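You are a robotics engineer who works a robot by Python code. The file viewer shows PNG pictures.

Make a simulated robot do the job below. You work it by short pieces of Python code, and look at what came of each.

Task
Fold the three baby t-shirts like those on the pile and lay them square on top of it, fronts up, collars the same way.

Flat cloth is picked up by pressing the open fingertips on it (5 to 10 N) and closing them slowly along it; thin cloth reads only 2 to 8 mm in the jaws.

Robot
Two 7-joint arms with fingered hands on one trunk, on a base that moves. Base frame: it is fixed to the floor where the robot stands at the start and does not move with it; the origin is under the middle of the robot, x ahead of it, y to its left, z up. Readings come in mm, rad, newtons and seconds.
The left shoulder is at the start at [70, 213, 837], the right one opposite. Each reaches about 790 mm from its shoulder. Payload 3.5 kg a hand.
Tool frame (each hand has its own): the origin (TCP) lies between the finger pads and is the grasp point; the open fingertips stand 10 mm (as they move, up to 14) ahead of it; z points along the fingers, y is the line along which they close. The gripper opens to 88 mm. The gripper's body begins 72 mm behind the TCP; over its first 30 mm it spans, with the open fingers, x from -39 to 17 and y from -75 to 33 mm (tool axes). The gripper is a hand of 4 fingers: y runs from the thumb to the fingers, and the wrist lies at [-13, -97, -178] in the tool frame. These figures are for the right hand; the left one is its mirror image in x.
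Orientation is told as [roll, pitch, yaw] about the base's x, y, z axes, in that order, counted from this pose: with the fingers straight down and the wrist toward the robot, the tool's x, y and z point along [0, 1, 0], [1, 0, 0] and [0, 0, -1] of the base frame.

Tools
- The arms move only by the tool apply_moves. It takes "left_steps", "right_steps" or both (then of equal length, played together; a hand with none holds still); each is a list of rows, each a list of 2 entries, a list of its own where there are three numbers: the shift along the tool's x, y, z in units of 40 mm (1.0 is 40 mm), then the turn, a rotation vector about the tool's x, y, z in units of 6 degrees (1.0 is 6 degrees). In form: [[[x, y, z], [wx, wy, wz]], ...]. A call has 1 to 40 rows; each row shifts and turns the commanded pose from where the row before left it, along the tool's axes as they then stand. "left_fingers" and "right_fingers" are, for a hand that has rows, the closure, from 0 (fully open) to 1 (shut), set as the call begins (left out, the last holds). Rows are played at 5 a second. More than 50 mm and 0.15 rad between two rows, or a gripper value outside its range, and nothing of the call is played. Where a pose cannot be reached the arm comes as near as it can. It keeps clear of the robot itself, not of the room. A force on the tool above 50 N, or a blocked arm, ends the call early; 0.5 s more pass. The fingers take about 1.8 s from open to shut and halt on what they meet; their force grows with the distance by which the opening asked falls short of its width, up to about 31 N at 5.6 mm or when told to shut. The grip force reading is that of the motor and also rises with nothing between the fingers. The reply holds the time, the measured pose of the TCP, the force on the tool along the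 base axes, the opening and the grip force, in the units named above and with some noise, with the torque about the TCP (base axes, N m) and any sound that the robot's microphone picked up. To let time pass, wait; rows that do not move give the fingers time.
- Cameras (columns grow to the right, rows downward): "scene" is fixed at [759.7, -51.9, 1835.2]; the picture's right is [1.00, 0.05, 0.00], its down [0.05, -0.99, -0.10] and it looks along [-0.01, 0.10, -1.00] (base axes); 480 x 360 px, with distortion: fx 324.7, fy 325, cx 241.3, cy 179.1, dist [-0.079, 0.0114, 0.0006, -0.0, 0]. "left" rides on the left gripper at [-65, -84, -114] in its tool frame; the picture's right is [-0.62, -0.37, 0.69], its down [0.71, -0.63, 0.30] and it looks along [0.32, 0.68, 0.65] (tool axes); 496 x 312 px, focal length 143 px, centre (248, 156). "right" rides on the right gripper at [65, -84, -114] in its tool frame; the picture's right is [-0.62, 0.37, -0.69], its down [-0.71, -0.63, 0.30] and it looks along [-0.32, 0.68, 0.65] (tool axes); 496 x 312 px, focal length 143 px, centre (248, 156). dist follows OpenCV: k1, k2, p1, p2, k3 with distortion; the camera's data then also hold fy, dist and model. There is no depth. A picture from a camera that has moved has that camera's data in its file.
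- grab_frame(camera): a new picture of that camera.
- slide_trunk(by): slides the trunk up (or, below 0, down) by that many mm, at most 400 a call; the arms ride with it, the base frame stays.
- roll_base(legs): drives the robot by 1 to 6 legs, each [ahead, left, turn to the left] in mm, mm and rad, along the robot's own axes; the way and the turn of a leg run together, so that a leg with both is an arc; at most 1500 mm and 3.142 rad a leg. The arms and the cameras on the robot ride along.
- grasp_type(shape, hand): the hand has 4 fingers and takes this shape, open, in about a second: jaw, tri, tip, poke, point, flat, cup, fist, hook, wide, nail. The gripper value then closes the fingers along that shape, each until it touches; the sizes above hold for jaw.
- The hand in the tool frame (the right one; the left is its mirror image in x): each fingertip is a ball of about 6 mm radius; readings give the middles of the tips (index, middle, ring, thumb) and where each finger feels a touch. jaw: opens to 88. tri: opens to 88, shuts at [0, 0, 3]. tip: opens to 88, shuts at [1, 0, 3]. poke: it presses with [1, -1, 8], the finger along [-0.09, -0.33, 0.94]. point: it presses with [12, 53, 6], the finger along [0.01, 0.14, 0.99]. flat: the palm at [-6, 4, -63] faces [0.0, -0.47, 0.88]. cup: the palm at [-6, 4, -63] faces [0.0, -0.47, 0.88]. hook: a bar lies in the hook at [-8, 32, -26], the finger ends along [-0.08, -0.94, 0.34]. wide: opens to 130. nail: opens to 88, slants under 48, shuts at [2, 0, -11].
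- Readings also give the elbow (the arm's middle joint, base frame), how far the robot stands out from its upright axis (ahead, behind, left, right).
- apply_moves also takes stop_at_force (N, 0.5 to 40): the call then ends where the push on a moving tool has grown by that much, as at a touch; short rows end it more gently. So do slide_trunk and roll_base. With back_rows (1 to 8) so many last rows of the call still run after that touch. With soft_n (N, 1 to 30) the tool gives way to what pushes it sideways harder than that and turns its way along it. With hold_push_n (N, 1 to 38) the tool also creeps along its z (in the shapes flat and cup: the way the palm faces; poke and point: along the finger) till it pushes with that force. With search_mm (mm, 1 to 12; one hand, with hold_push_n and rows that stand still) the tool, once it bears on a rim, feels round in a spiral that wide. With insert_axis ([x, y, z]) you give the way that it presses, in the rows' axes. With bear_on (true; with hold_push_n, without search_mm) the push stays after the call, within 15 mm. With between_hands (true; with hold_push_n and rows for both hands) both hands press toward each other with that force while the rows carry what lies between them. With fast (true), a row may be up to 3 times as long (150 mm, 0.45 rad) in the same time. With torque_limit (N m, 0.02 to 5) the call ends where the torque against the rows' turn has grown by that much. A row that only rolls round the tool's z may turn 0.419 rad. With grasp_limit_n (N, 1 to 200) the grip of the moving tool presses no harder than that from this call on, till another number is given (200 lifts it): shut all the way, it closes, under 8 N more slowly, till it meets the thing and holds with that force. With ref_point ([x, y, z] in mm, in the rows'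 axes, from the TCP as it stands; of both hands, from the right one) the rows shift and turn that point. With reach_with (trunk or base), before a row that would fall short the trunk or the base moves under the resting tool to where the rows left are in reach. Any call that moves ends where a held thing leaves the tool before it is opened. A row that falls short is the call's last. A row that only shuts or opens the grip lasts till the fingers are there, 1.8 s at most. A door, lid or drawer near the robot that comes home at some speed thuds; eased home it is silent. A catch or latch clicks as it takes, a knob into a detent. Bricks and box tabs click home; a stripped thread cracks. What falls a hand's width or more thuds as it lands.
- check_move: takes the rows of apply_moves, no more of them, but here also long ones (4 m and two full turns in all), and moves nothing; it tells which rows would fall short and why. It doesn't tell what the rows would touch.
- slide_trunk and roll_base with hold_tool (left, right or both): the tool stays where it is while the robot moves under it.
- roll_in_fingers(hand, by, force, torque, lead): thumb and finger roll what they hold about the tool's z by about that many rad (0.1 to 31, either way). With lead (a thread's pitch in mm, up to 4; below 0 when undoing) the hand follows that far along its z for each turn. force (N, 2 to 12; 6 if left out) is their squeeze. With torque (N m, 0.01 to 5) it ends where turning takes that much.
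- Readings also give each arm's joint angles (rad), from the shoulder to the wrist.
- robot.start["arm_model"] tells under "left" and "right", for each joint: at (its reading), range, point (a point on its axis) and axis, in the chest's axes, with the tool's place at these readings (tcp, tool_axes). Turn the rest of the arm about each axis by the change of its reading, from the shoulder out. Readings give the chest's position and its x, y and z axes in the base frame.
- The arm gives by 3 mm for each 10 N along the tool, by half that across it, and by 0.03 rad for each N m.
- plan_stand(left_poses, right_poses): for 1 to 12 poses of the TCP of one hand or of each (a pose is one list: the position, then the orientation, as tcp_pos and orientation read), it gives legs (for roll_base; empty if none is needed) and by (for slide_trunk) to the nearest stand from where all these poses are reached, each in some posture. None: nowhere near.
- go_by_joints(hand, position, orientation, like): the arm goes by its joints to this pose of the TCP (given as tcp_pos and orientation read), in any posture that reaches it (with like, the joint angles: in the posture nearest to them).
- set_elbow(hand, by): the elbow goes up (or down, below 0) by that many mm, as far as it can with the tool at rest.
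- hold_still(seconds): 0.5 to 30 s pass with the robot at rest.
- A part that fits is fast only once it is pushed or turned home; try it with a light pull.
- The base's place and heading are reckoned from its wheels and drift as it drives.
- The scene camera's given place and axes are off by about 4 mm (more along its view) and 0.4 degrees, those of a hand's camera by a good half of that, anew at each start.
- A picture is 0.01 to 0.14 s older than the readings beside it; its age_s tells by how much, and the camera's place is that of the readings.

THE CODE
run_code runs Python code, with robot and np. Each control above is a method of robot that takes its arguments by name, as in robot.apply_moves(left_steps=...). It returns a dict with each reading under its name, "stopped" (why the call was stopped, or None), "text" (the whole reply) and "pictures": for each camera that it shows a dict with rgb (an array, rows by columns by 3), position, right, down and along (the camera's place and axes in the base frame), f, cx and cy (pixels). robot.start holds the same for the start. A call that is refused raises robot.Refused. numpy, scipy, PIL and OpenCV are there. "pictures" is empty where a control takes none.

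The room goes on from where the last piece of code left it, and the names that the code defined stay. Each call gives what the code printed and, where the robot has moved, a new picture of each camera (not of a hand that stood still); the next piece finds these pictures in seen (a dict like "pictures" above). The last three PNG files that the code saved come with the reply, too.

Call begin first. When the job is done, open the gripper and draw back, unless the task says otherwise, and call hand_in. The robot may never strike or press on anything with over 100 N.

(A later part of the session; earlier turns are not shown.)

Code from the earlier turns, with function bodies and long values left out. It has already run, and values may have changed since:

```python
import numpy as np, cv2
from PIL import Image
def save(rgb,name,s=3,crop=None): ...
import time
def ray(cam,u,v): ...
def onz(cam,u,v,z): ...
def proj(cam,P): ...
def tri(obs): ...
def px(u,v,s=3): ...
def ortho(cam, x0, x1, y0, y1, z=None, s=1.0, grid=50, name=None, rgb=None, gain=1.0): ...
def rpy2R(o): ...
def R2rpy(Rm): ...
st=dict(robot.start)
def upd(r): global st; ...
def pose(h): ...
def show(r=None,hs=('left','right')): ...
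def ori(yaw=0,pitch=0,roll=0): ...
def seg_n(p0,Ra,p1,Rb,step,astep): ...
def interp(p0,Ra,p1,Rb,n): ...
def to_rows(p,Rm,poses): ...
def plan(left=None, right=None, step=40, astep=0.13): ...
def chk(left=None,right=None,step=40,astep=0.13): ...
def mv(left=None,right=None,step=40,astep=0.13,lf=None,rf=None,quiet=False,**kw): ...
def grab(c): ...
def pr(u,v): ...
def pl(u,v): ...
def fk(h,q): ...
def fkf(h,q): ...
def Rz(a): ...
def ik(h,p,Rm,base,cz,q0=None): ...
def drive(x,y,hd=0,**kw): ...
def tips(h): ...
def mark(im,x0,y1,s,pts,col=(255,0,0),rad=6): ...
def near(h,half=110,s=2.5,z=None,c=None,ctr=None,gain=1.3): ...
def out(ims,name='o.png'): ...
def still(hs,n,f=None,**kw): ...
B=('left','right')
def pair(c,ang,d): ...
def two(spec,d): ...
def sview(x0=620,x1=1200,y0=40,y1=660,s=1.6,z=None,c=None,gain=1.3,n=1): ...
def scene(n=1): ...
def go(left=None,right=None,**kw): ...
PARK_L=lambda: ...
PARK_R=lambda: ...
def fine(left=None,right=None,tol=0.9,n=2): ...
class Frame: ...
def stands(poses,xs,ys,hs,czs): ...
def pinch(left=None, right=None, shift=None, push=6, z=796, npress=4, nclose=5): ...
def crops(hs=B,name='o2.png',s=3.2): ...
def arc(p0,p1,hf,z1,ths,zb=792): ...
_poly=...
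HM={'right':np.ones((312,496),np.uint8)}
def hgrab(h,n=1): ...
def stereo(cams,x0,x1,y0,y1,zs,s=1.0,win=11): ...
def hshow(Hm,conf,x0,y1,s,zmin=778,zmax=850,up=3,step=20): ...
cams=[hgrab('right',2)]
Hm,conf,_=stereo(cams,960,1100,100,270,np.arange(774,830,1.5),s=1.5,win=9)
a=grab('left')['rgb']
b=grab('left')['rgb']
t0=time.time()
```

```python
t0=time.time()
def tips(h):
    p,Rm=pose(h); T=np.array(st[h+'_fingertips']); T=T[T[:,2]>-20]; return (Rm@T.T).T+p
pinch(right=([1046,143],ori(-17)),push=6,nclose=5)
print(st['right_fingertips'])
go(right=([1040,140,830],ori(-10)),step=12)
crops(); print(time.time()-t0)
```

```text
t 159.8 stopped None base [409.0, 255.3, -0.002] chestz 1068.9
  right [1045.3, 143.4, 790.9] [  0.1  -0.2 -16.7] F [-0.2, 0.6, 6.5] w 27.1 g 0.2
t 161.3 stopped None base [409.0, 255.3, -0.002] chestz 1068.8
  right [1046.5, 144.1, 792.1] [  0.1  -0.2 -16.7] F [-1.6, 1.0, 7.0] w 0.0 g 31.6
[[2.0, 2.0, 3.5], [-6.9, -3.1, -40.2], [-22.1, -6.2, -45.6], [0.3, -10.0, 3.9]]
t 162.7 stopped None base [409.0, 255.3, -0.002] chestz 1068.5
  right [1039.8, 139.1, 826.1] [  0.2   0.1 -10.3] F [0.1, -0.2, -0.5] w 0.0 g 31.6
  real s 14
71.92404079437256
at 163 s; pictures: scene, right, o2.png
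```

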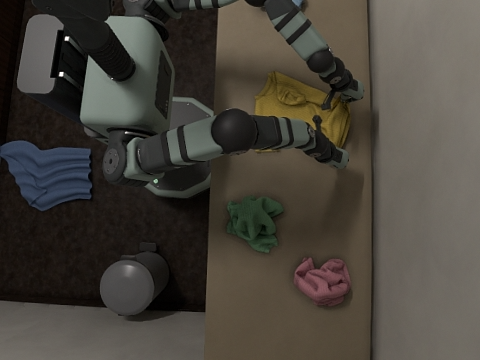

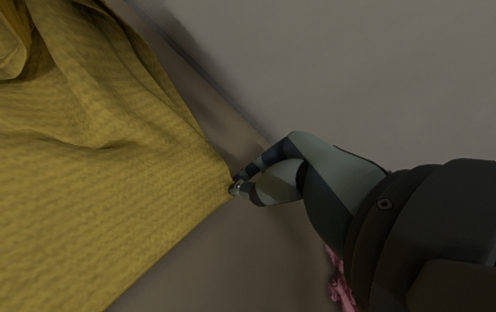

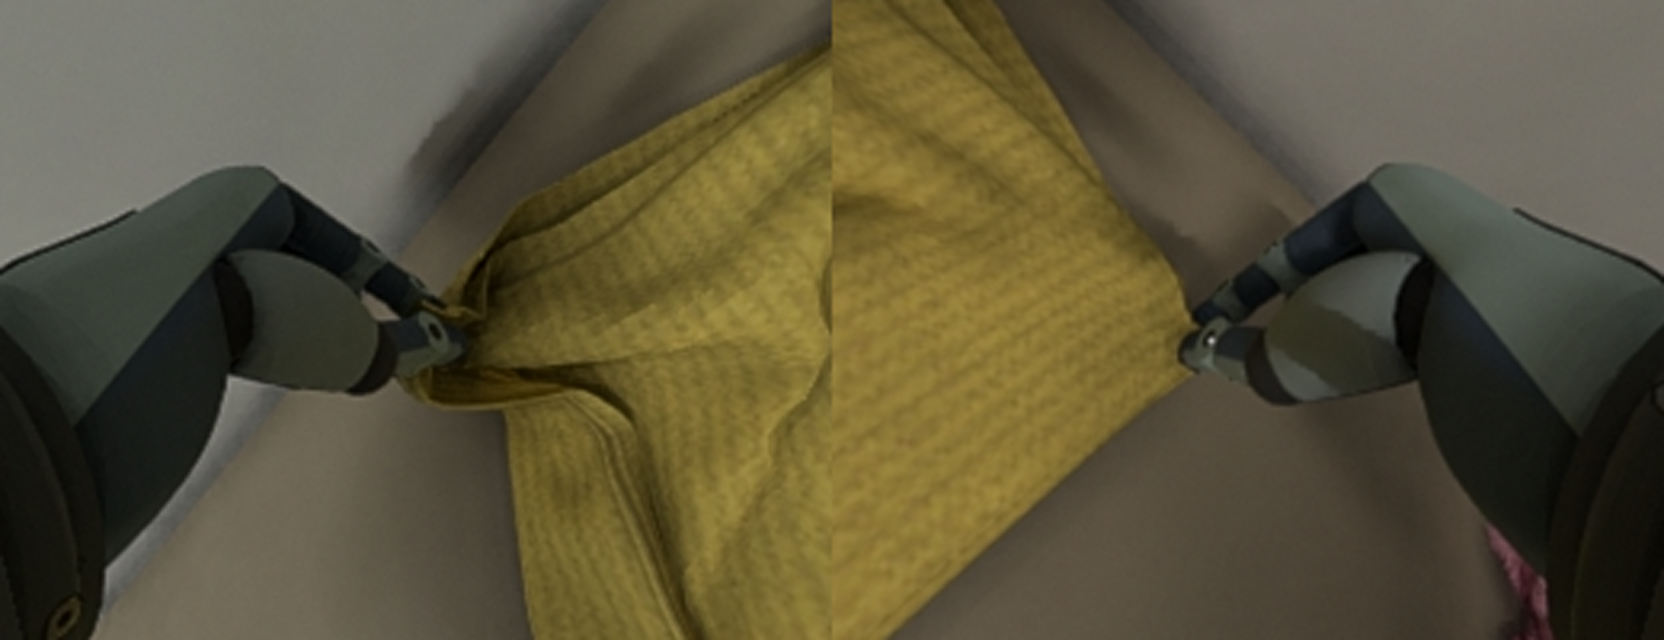

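```python
t0=time.time()
go(*two([((1000,255,900),85,-5,0,-5),((900,290,990),90,-10,10,-10)],205),step=35)
upd(robot.slide_trunk(by=185)); show()
go(*two([((880,290,1175),90,-10,10,-10)],222),step=10)
r=upd(robot.hold_still(seconds=0.5)); show()
save(np.hstack([grab('left')['rgb'][:,200:],grab('right')['rgb'][:,:296]]),'o.png',3); print(time.time()-t0)
```

```text
t 165.7 stopped None base [409.0, 255.3, -0.002] chestz 1069.1
  left [899.2, 393.6, 990.1] [-0.1 -9.8 -9.7] F [0.1, 0.0, -0.4] w 0.0 g 31.1
  right [898.1, 187.0, 990.6] [ 0.1 -9.9 10. ] F [0.6, -0.6, 0.2] w 0.0 g 31.1
  real s 26
t 168.6 stopped None base [409.0, 255.3, -0.002] chestz 1250.4
  left [900.4, 394.3, 1175.2] [-0.1 -9.8 -9.7] F [0.5, -0.3, -0.2] w 0.0 g 30.9
  right [899.2, 187.3, 1175.0] [ 0.1 -9.9 10. ] F [0.0, 0.7, -0.2] w 0.0 g 31.3
t 170.3 stopped None base [409.0, 255.3, -0.002] chestz 1253.1
  left [878.7, 401.2, 1175.9] [ -0.2 -10.5 -10.3] F [0.4, -0.5, -0.7] w 0.0 g 30.4
  right [880.0, 178.8, 1175.9] [ 0.1 -9.9 10. ] F [-0.2, 0.5, -0.8] w 0.0 g 30.6
  real s 9
t 170.9 stopped None base [409.0, 255.3, -0.002] chestz 1253.1
  left [878.7, 401.2, 1175.9] [ -0.1 -10.5 -10.3] F [-0.7, -0.1, 0.5] w 0.0 g 31.4
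  right [880.1, 178.8, 1175.8] [ 0.1 -9.9 10. ] F [0.0, 0.5, -0.3] w 0.0 g 31.0
60.97976064682007
at 171 s; pictures: scene, right, left, o.png
```

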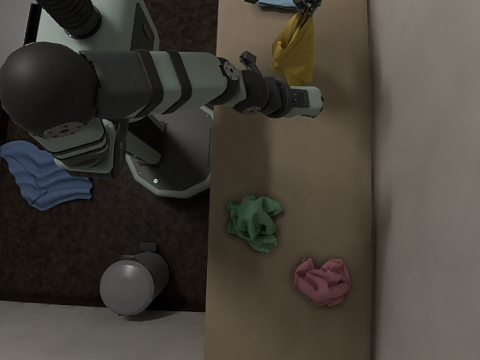

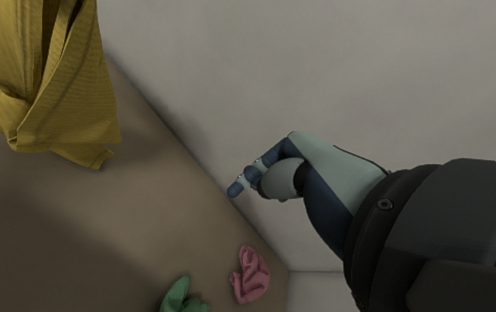

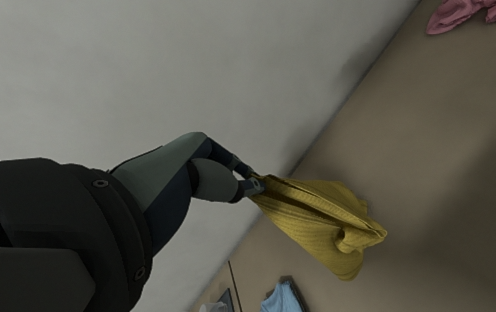

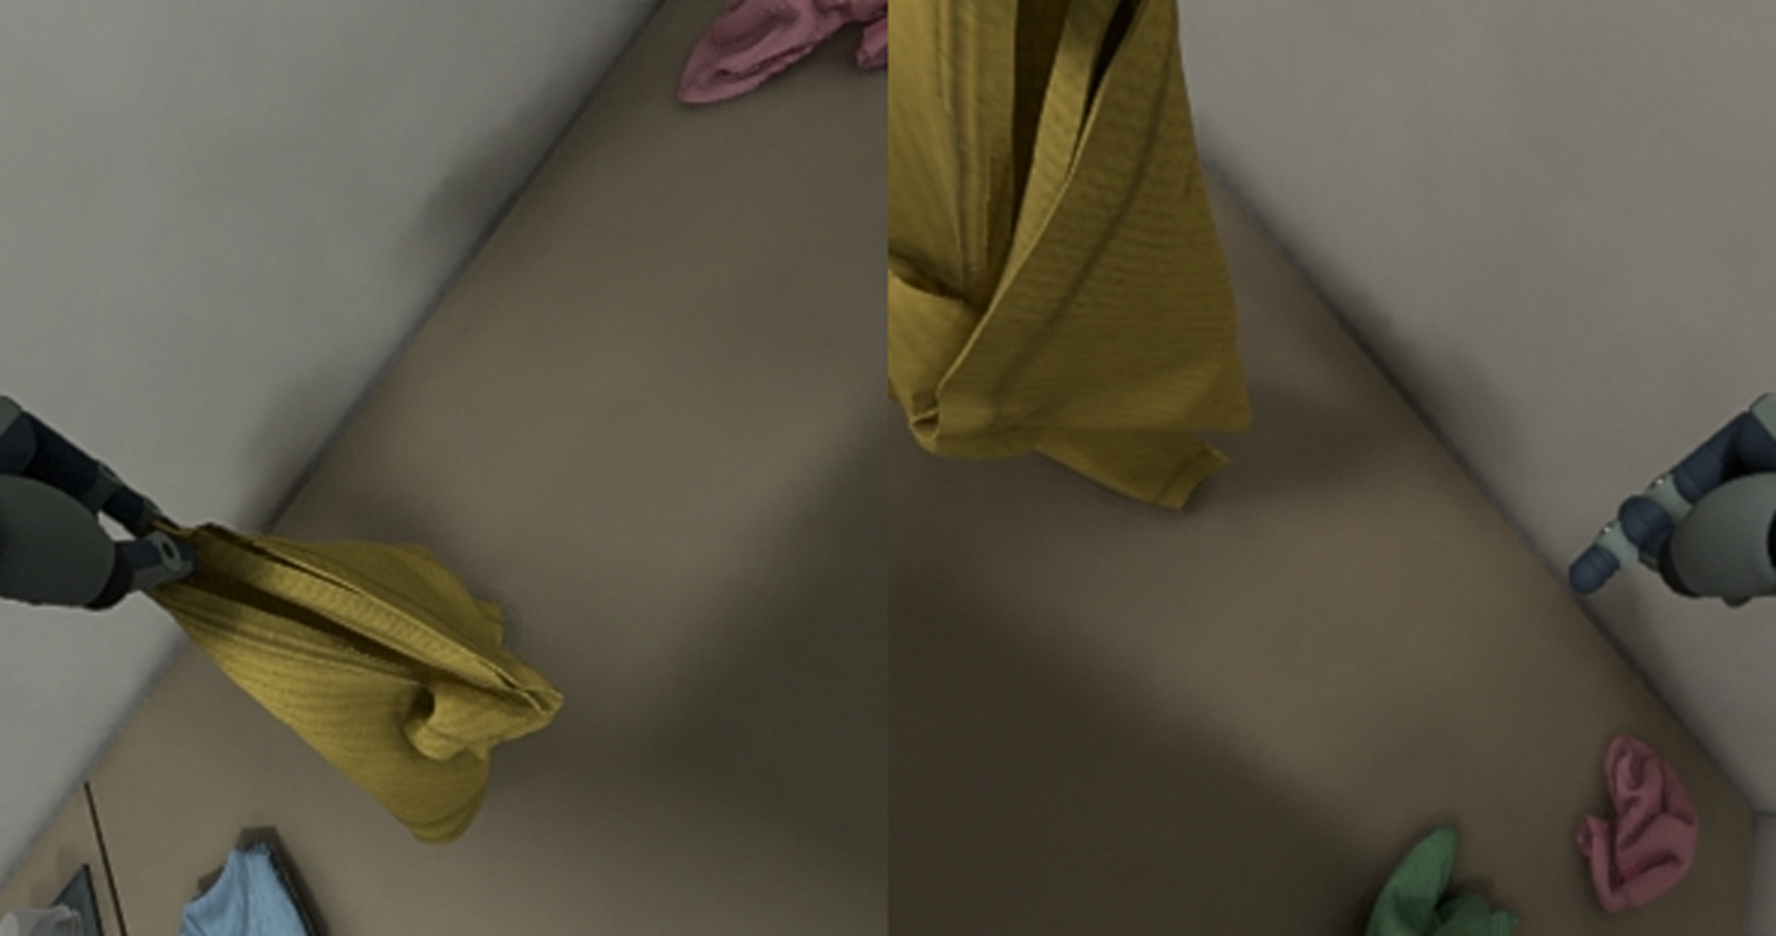

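```python
print(st['right_fingertips'],st['left_fingertips'])
cl,cr=grab('left'),grab('right')
print(tri([(cl,386,235),(cr,13,147)]))
print(tri([(cl,200+432/3,548/3),(cr,(1250-888)/3,425/3)]))
print(st['left_joint angles'],st['right_joint angles'])
```

```text
[[6.0, -19.6, -9.7], [-7.5, 1.3, -48.1], [-20.8, -4.2, -54.6], [-1.1, 13.7, -6.3]] [[-1.3, 3.5, 3.8], [6.3, -2.6, -48.8], [20.9, -3.8, -55.0], [0.0, -6.8, 2.1]]
(array([822.79582482, 372.45090602, 955.32624191]), [1.4, 1.4])
(array([927.64294466, 340.35576924, 942.2491928 ]), [3.3, 3.3])
[2.58, 0.7, 0.965, 2.307, 0.972, 0.195, -0.206] [2.955, 0.005, 0.431, 2.264, 0.239, 0.105, 0.134]
at 174 s; pictures: none, as the robot has not moved
```

```python
t0=time.time()
Rg=ori(-45,0,55)
print(np.round(Rg,2))
go(right=([880,80,1100],ori(-10,-10,10)),rf=0.0,step=30)
print(st['right_fingertips'])
go(([975,330,1215],ori(30,-10)),([860,130,1030],Rg),step=25,astep=0.1)
upd(robot.hold_still(seconds=0.8))
cl,cr=grab('left'),grab('right'); cs=scene()
save(np.hstack([cl['rgb'][:,200:],cr['rgb'][:,:296]]),'o.png',3); print(time.time()-t0)
```

```text
[[ 0.41  0.71  0.58]
 [ 0.41 -0.71  0.58]
 [ 0.82 -0.   -0.57]]
t 176.6 stopped None base [409.0, 255.3, -0.002] chestz 1254.2
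  right [882.4, 79.4, 1099.5] [  9.8 -10.3 -10. ] F [-0.3, -0.3, 0.4] w 87.8 g 0.0
  real s 21
[[0.5, 50.1, 1.8], [-7.2, -2.9, -39.9], [-21.0, -6.0, -47.6], [-0.1, -50.1, 0.5]]
NOT MOVED: right hand would fall short: row 7, 8 (row 7: the arm would meet the robot's body; short by 5.0 mm and 0.052 rad; another posture of the arm reaches the last pose; with reach_with the robot looks for a place from which the rows are in reach)
left fingertips at the last pose, as now bent (base frame): [[981.0, 331.0, 1211.0], [964.0, 331.0, 1263.0], [954.0, 341.0, 1268.0], [971.0, 327.0, 1210.0]]
right fingertips at the last pose, as now bent (base frame): [[894.0, 97.0, 1030.0], [830.0, 107.0, 1048.0], [818.0, 99.0, 1040.0], [823.0, 167.0, 1030.0]]
Traceback (most recent call last):
  File "code43", line 7, in <module>
    go(([975,330,1215],ori(30,-10)),([860,130,1030],Rg),step=25,astep=0.1)
    ~~^^^^^^^^^^^^^^^^^^^^^^^^^^^^^^^^^^^^^^^^^^^^^^^^^^^^^^^^^^^^^^^^^^^^
  File "code23", line 3, in go
    def go(left=None,right=None,**kw): return _go(left,right,**kw)
                                              ~~~^^^^^^^^^^^^^^^^^
  File "code18", line 12, in go
    if not c.startswith('every'): print('NOT MOVED:',c); raise RuntimeError('unreachable')
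                                                         ^^^^^^^^^^^^^^^^^^^^^^^^^^^^^^^^^
RuntimeError: unreachable
at 177 s; pictures: scene, right
```

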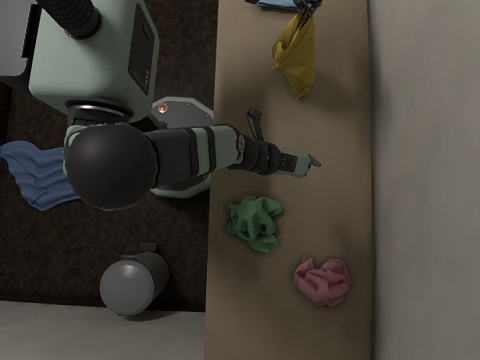

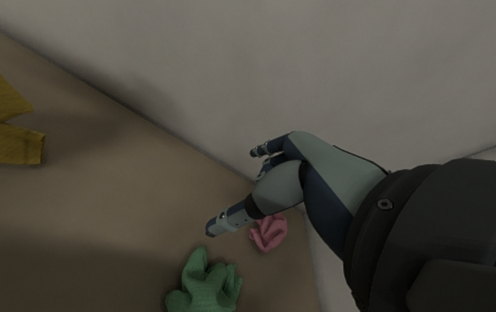

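```python
t0=time.time()
Rg=ori(-25,0,50)
go(([1000,340,1215],ori(35,-10)),([900,130,1020],Rg),step=25,astep=0.1,rf=0.3)
upd(robot.hold_still(seconds=0.8))
cl,cr=grab('left'),grab('right'); cs=scene()
save(np.hstack([cl['rgb'][:,200:],cr['rgb'][:,:296]]),'o.png',3); print(time.time()-t0)
```

```text
t 180.3 stopped None base [409.0, 255.3, -0.002] chestz 1252.6
  left [1001.8, 338.6, 1214.2] [  0.2 -10.   35.1] F [-0.6, 0.4, -1.8] w 0.0 g 30.8
  right [898.6, 129.0, 1019.3] [ 50.    0.3 -25.2] F [-0.2, -0.4, -0.1] w 61.4 g 0.0
  real s 14
26.421263217926025
at 181 s; pictures: scene, right, left, o.png
```

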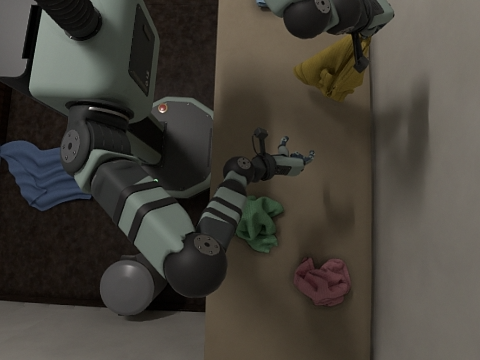

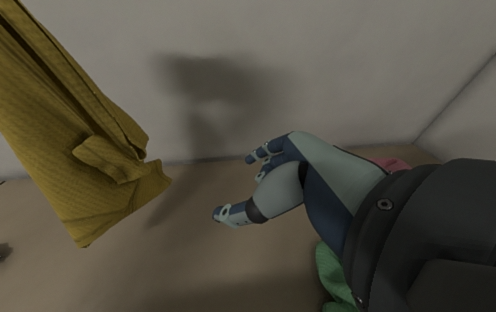

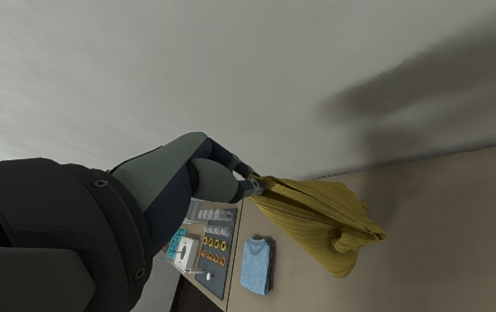

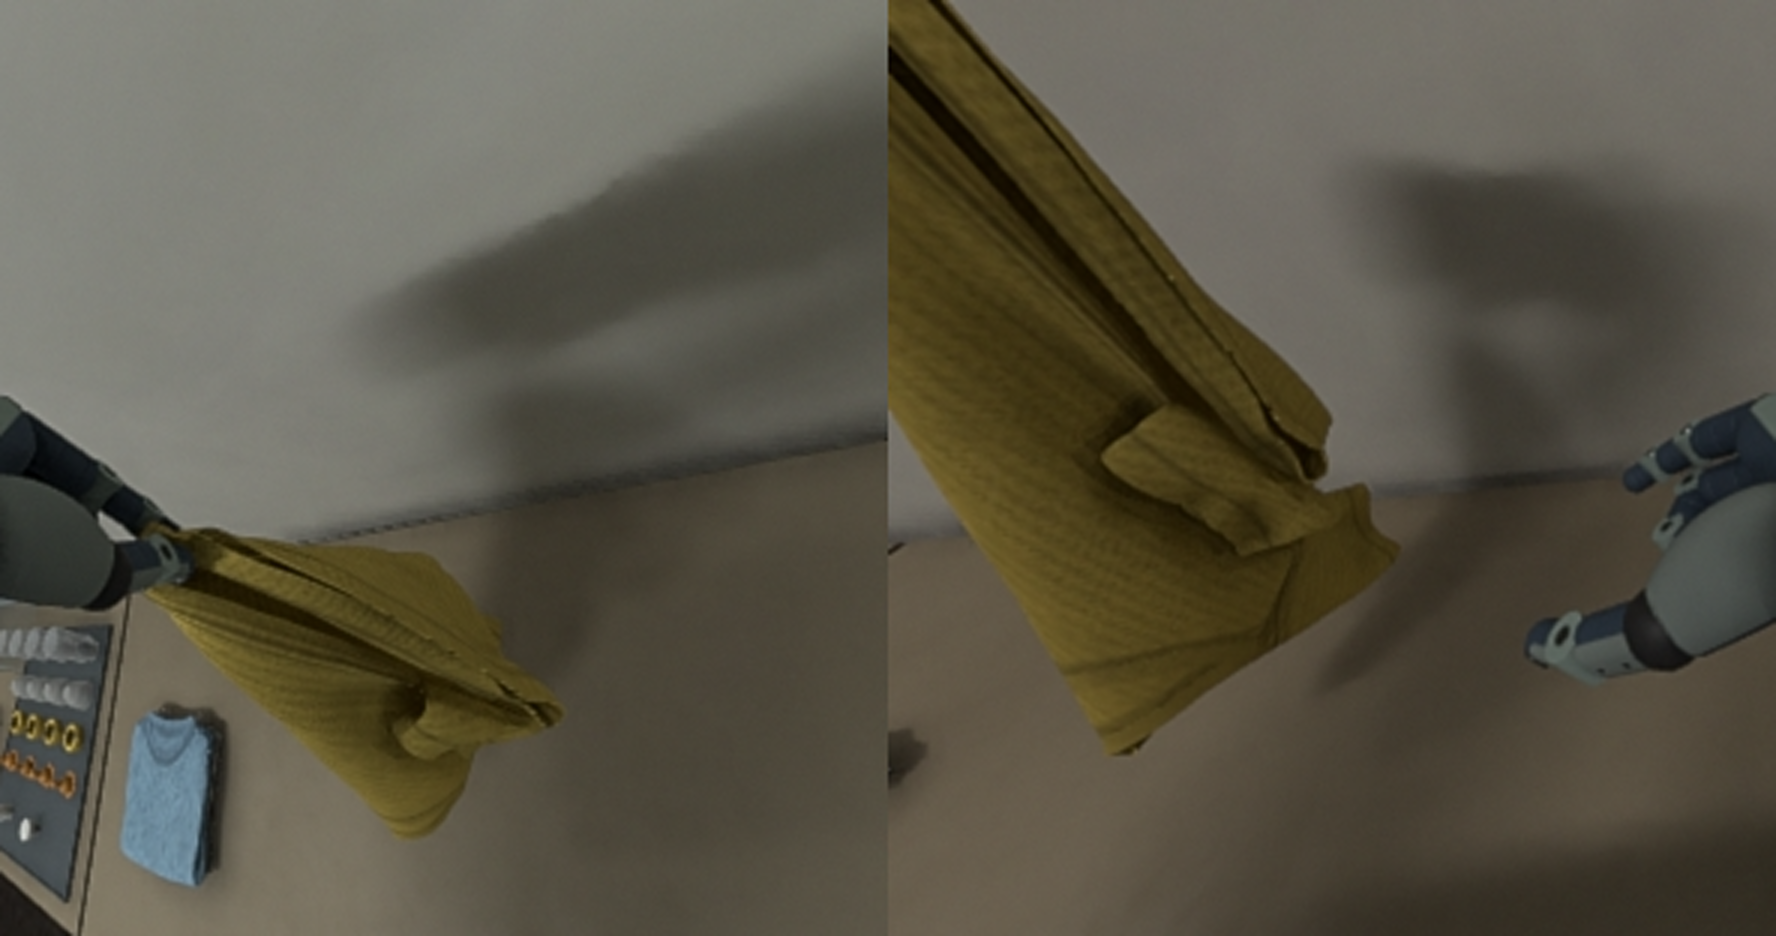

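```python
t0=time.time()
Pc,e=tri([(cl,386,238),(cr,144,157)]); print(Pc,e)
print(tri([(cl,200+432/3,552/3),(cr,(1333-888)/3,420/3)]))
zt=Rg[:,2]
go(right=(Pc+[0,0,12]-45*zt,Rg),step=25)
cl,cr=grab('left'),grab('right')
def anno(c,pts,crop,s=4):
    im=cv2.resize(c['rgb'][crop[1]:crop[3],crop[0]:crop[2]],None,fx=s,fy=s,interpolation=cv2.INTER_CUBIC)
    im=(255*(im/255.)**0.75).astype(np.uint8)
    for k,uv in enumerate(proj(c,pts) if len(pts) else []):
        cv2.circle(im,(int((uv[0]-crop[0]+.5)*s),int((uv[1]-crop[1]+.5)*s)),5,[(255,0,0),(0,0,255),(255,0,255),(0,255,255)][k%4],2)
    return im
out([anno(cl,[Pc,pose('right')[0]],(290,130,490,300)),anno(cr,[Pc,pose('right')[0]],(110,90,310,260))]); print(time.time()-t0)
```

```text
[978.47371007 278.59991948 997.99587852] [1.4, 1.4]
(array([1078.91590546,  333.92415006,  962.47999149]), [2.2, 2.2])
t 186.5 stopped None base [409.0, 255.3, -0.002] chestz 1253.0
  right [962.6, 248.4, 1040.4] [ 50.3  -0.2 -25.2] F [-0.5, -0.6, -0.5] w 61.4 g 0.1
  real s 15
34.477933168411255
at 187 s; pictures: scene, right, o.png
```

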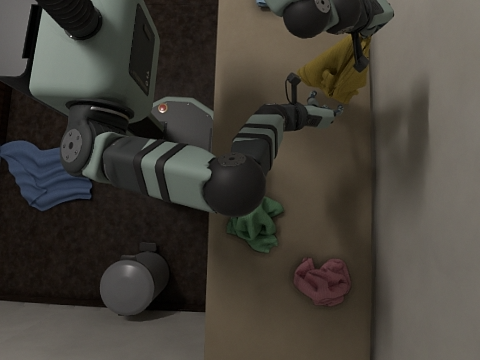

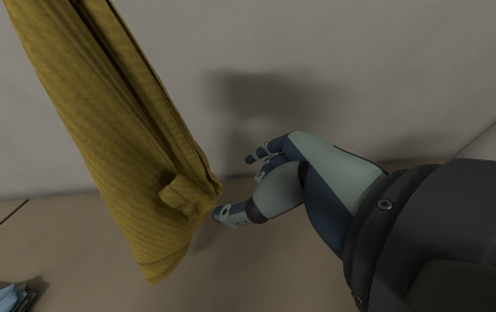

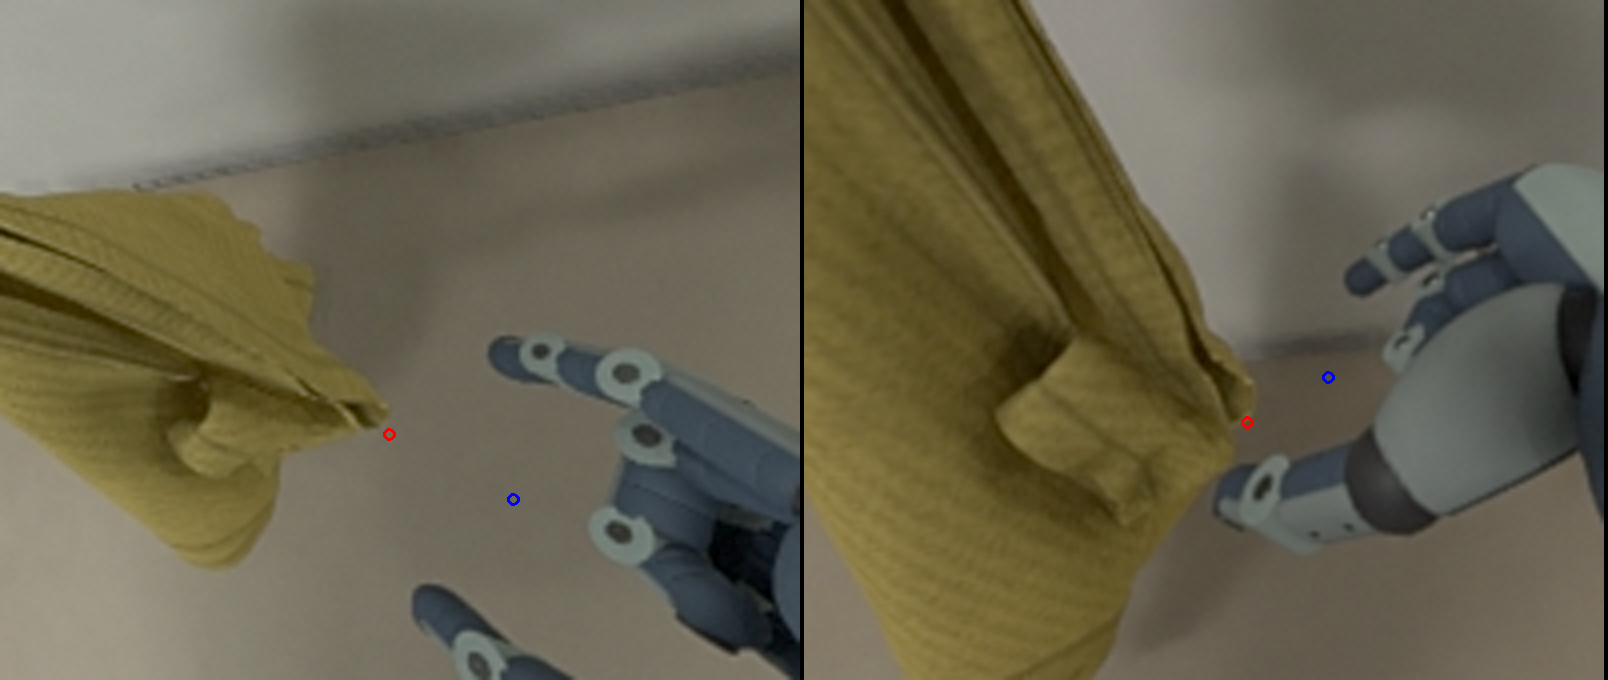

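```python
t0=time.time()
Pc,e=tri([(cl,290+383/4,130+418/4),(cr,110+(1247-804)/4,90+410/4)]); print(Pc,e)
Tg=Pc+[8,7,9]
go(right=(Tg,Rg),step=12,rf=0.5)
cl,cr=grab('left'),grab('right')
a=[anno(cl,[Pc,pose('right')[0]],(320,150,490,290)),anno(cr,[Pc,pose('right')[0]],(150,120,320,260))]
still(('right',),6,f=1.0,grasp_limit_n=14); show(); print(st['right_fingertips'])
cl,cr=grab('left'),grab('right')
b=[anno(cl,[],(320,150,490,290)),anno(cr,[],(150,120,320,260))]
Image.fromarray(np.vstack([np.hstack(a),np.hstack(b)])).save('o.png'); print(time.time()-t0)
```

```text
[983.2441918  278.61941762 997.32399444] [0.2, 0.2]
t 189.3 stopped None base [409.0, 255.3, -0.002] chestz 1253.5
  right [991.6, 286.5, 1005.8] [ 50.   -0.1 -24.8] F [0.5, 0.2, 1.1] w 43.6 g 0.0
  real s 11
t 192.2 stopped None base [409.0, 255.3, -0.002] chestz 1253.5
  left [1001.2, 340.0, 1214.1] [  0.2 -10.   35.1] F [0.6, -1.0, -0.8] w 0.0 g 30.4
  right [991.3, 286.0, 1006.2] [ 50.   -0.1 -24.8] F [-0.4, -0.9, 0.2] w 0.0 g 13.6
[[1.0, 2.3, 2.2], [-6.9, -2.6, -40.9], [-20.8, -5.8, -48.2], [-0.1, -7.2, 4.5]]
46.962594509124756
at 192 s; pictures: scene, right, o.png
```

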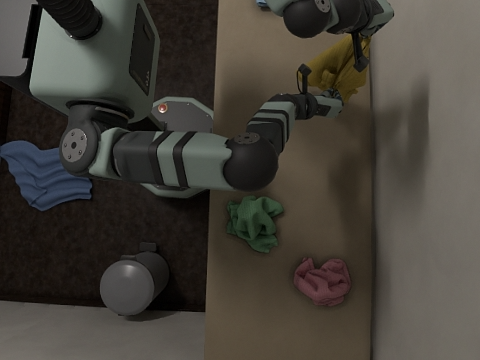

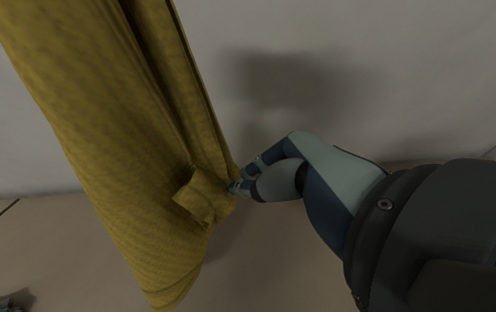

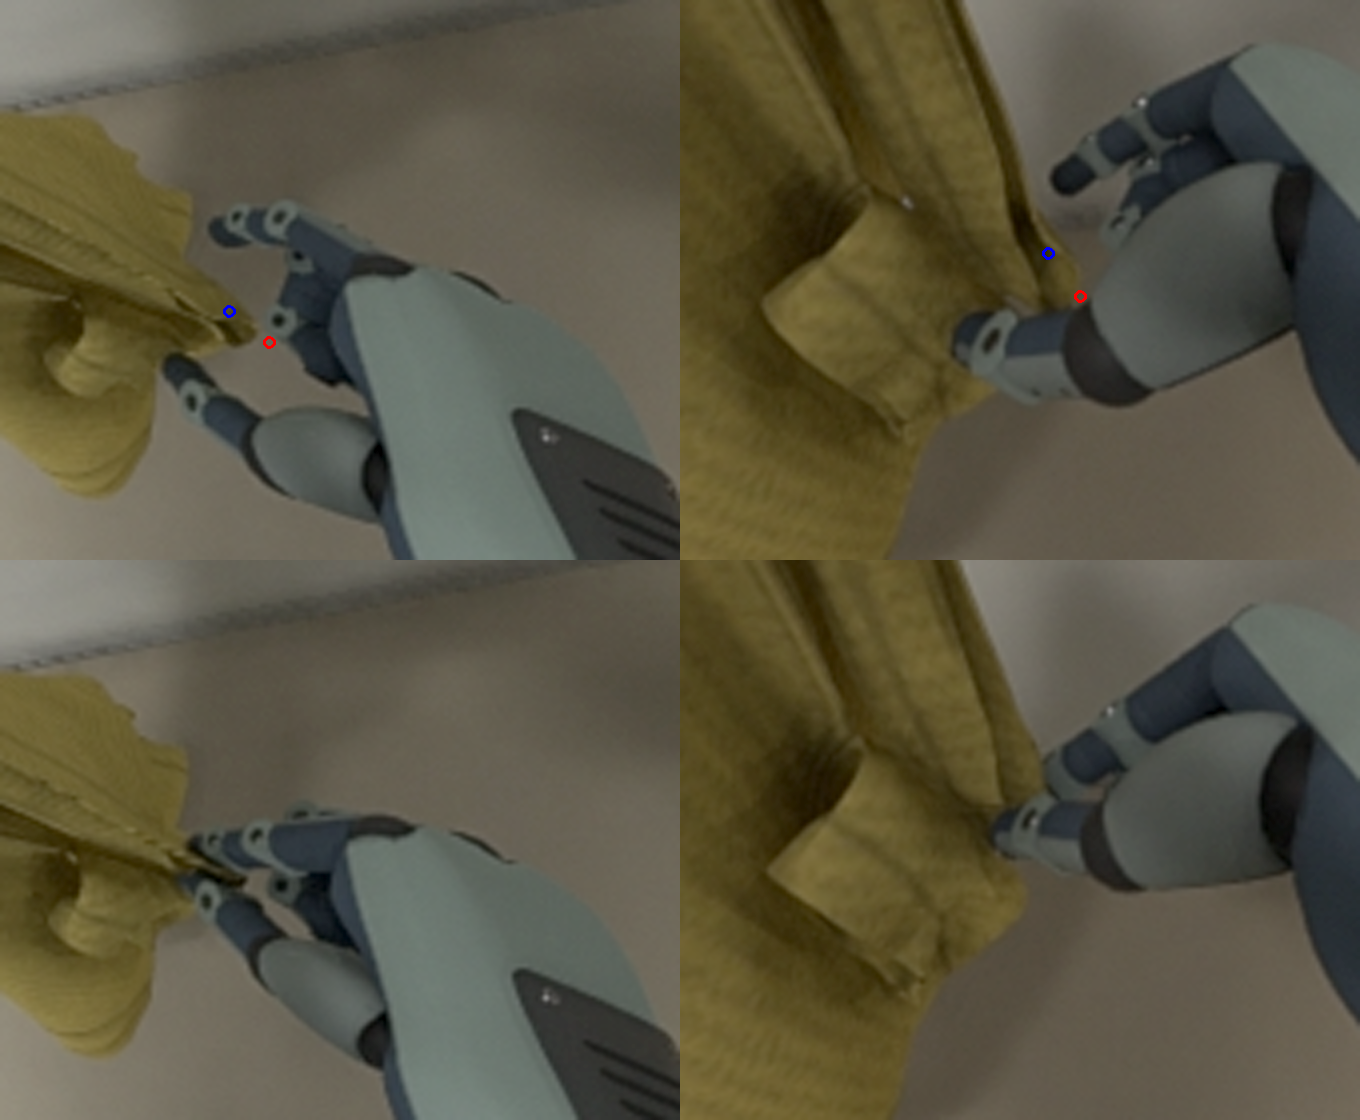

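```python
t0=time.time()
Lw=[];Rw=[]
for k,(el,yl,yr,ro) in enumerate([(50,20,-15,38),(25,5,-3,22),(0,-10,10,8)]):
    pl_=np.array([1001,340,1214])+(np.array([915,396,1185])-[1001,340,1214])*(k+1)/3
    Lw.append((pl_,ori(yl,-10))); Rw.append((pl_+212*np.array([0,-np.cos(np.radians(el)),-np.sin(np.radians(el))]),ori(yr,-10*(k+1)/3,ro)))
go(Lw,Rw,step=25,astep=0.1)
upd(robot.hold_still(seconds=0.6)); show(); print(st['left_mean force'],st['right_mean force'])
save(np.hstack([grab('left')['rgb'][:,200:],grab('right')['rgb'][:,:296]]),'o.png',3); print(time.time()-t0)
```

```text
t 197.1 stopped None base [409.0, 255.3, -0.002] chestz 1253.2
  left [913.3, 396.3, 1185.1] [ -0.1 -10.  -10. ] F [0.1, -0.9, -0.1] w 0.0 g 31.2
  right [915.4, 185.4, 1186.5] [ 7.9 -9.9  9.9] F [0.3, 0.3, 0.0] w 0.0 g 14.2
  real s 77
t 197.7 stopped None base [409.0, 255.3, -0.002] chestz 1253.2
  left [913.4, 396.3, 1185.0] [ -0.1 -10.  -10. ] F [1.1, 0.0, -0.2] w 0.0 g 31.5
  right [915.4, 185.4, 1186.4] [ 7.9 -9.9  9.9] F [1.2, 0.4, -0.8] w 0.0 g 13.8
[-0.07, -0.2, 0.15] [-0.43, 0.25, -0.31]
107.2337327003479
at 198 s; pictures: scene, right, left, o.png
```

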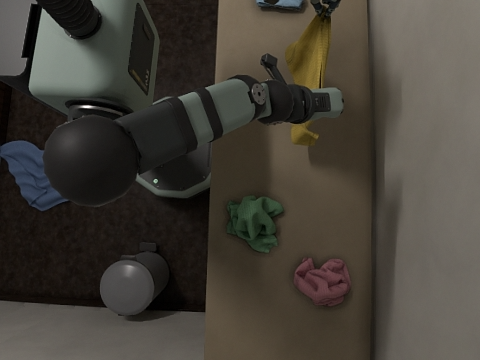

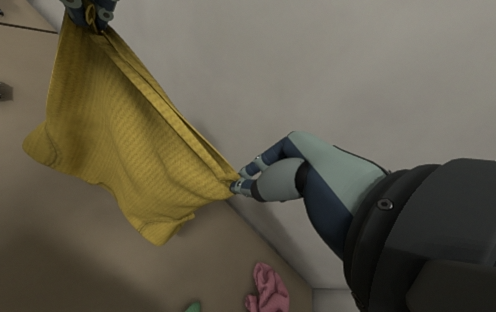

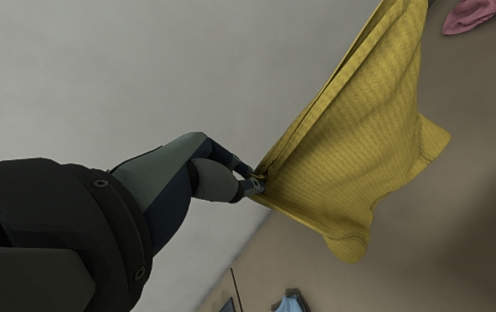

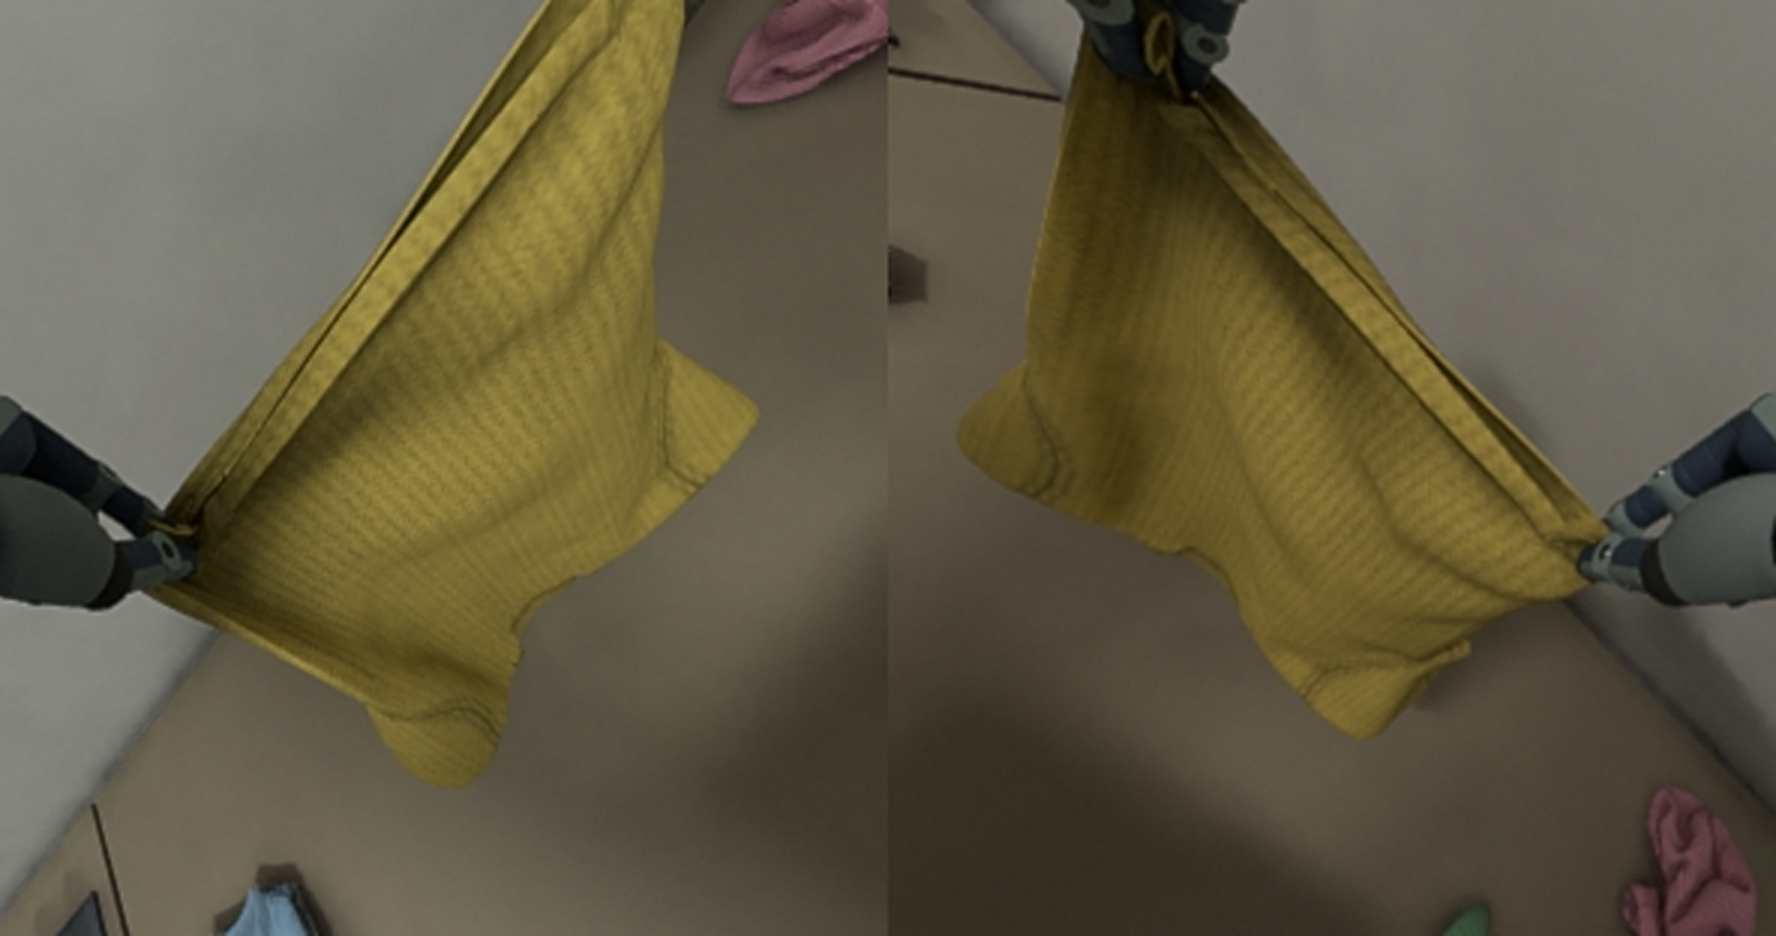

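```python
t0=time.time()
drive(185,315)
go(*two([((622,320,1180),90,-10,10,-10)],216),step=30)
upd(robot.slide_trunk(by=-200))
go(*two([((690,320,870),90,-10,10,-10),((785,320,825),90,-10,10,-10)],216),step=25)
out([sview(x0=520,s=1.2)],'o2.png')
drive(410,315); show()
out([sview()]); print(time.time()-t0)
```

```text
base [186.7, 314.2, 0.004] None
t 204.2 stopped None base [186.9, 314.2, 0.004] chestz 1251.8
  left [624.4, 428.4, 1180.3] [ -0.1 -10.   -9.9] F [1.1, -0.3, 0.4] w 0.0 g 31.1
  right [623.6, 210.6, 1177.6] [  0.2 -10.   10. ] F [0.2, 0.5, -0.3] w 0.0 g 14.1
  real s 8
t 210.8 stopped None base [186.9, 314.2, 0.004] chestz 1052.9
  left [784.3, 427.2, 824.6] [ -0.1 -10.   -9.9] F [0.3, -0.3, 0.2] w 0.0 g 31.6
  right [785.4, 212.8, 825.0] [ -0.3 -10.1  10. ] F [-0.2, 0.5, 0.1] w 0.0 g 14.6
  real s 26
base [412.8, 320.3, 0.004] None
t 213.7 stopped None base [412.8, 320.3, 0.004] chestz 1053.6
  left [1010.8, 427.8, 826.1] [ -0.1 -10.   -9.7] F [-0.7, -0.6, 0.3] w 0.0 g 30.8
  right [1011.1, 213.4, 824.5] [ -0.3 -10.   10.2] F [-0.3, 0.3, 0.6] w 0.0 g 14.0
113.43825101852417
at 214 s; pictures: scene, right, left, o2.png, o.png
```

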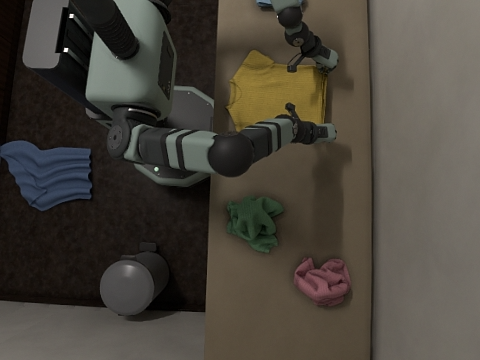

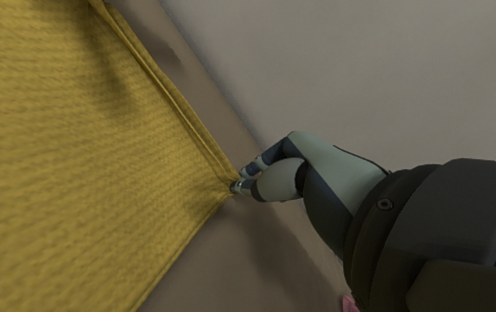

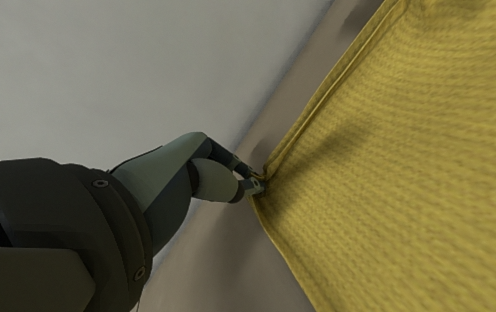

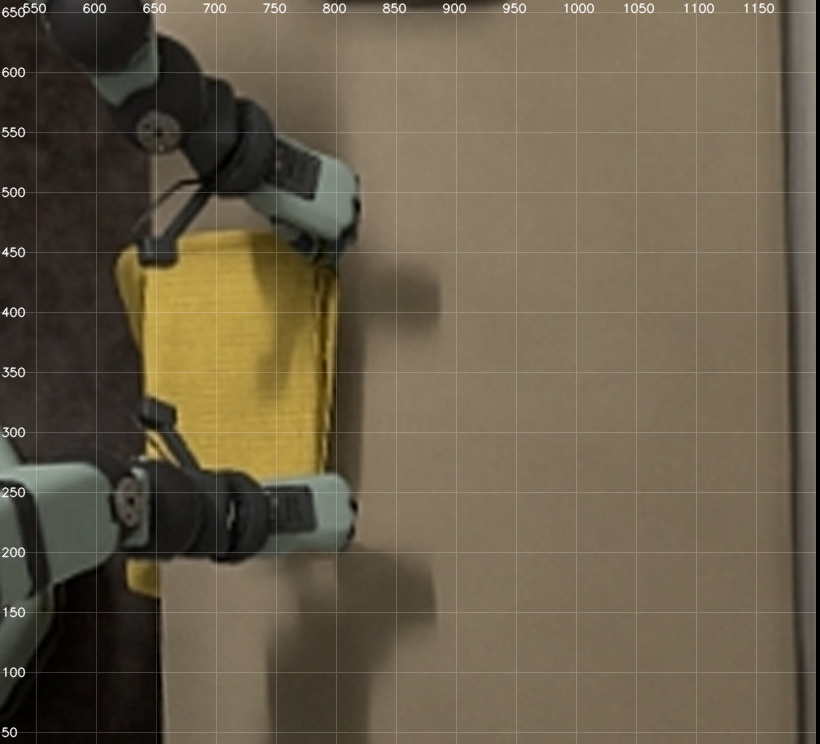

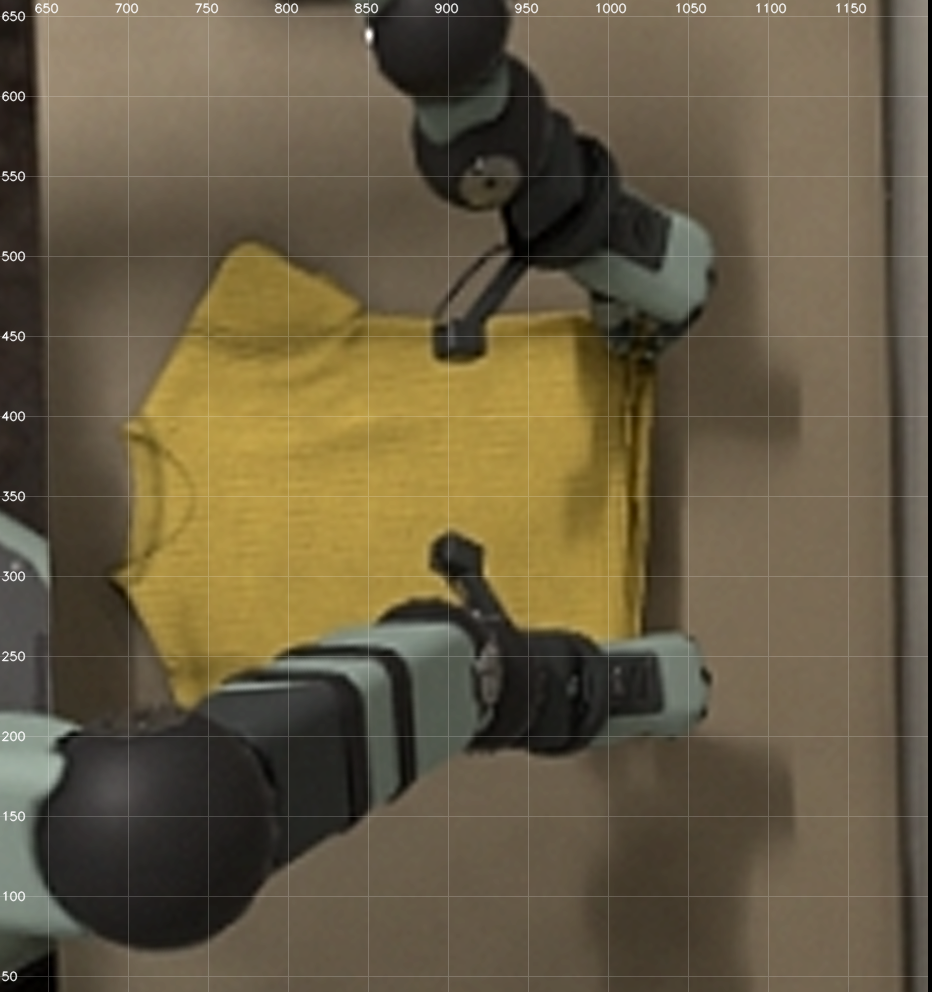

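```python
t0=time.time()
go(([1013,428,797],ori(-10,0)),([1013,213,797],ori(10,0)),step=15)
still(B,6,f=0.5); show()
a=np.hstack([grab(h)['rgb'][80:280,120:380] for h in B])
go([([1035,432,793],None),([1080,442,793],None),([1085,445,830],None)],[([1035,212,793],None),([1080,207,793],None),([1085,205,830],None)],step=18)
b=np.hstack([grab(h)['rgb'][80:280,120:380] for h in B])
save(np.vstack([a,b]),'o2.png',2.6); print(time.time()-t0)
```

```text
t 215.2 stopped None base [412.8, 320.3, 0.004] chestz 1053.6
  left [1014.1, 428.9, 795.6] [  0.1   0.2 -10.1] F [-0.4, -1.9, 0.8] w 0.0 g 30.9
  right [1014.8, 213.0, 796.8] [-0.2 -0.1 10.1] F [0.8, 0.9, 1.0] w 0.0 g 13.9
  real s 24
t 218.1 stopped None base [412.8, 320.3, 0.004] chestz 1053.6
  left [1014.2, 428.8, 795.4] [  0.1   0.2 -10.1] F [0.6, 0.3, 0.3] w 43.9 g 0.1
  right [1014.8, 212.8, 796.9] [-0.2 -0.1 10.1] F [0.8, 1.0, -0.4] w 44.0 g 0.1
t 220.1 stopped None base [412.8, 320.3, 0.004] chestz 1053.8
  left [1084.7, 444.7, 831.8] [  0.1   0.1 -10.1] F [-0.1, -0.3, 0.4] w 43.9 g 0.0
  right [1082.6, 204.7, 829.8] [-0.2 -0.1 10.1] F [-0.4, -0.1, -0.3] w 44.0 g 0.0
  real s 24
101.38230681419373
at 220 s; pictures: scene, right, left, o2.png
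```

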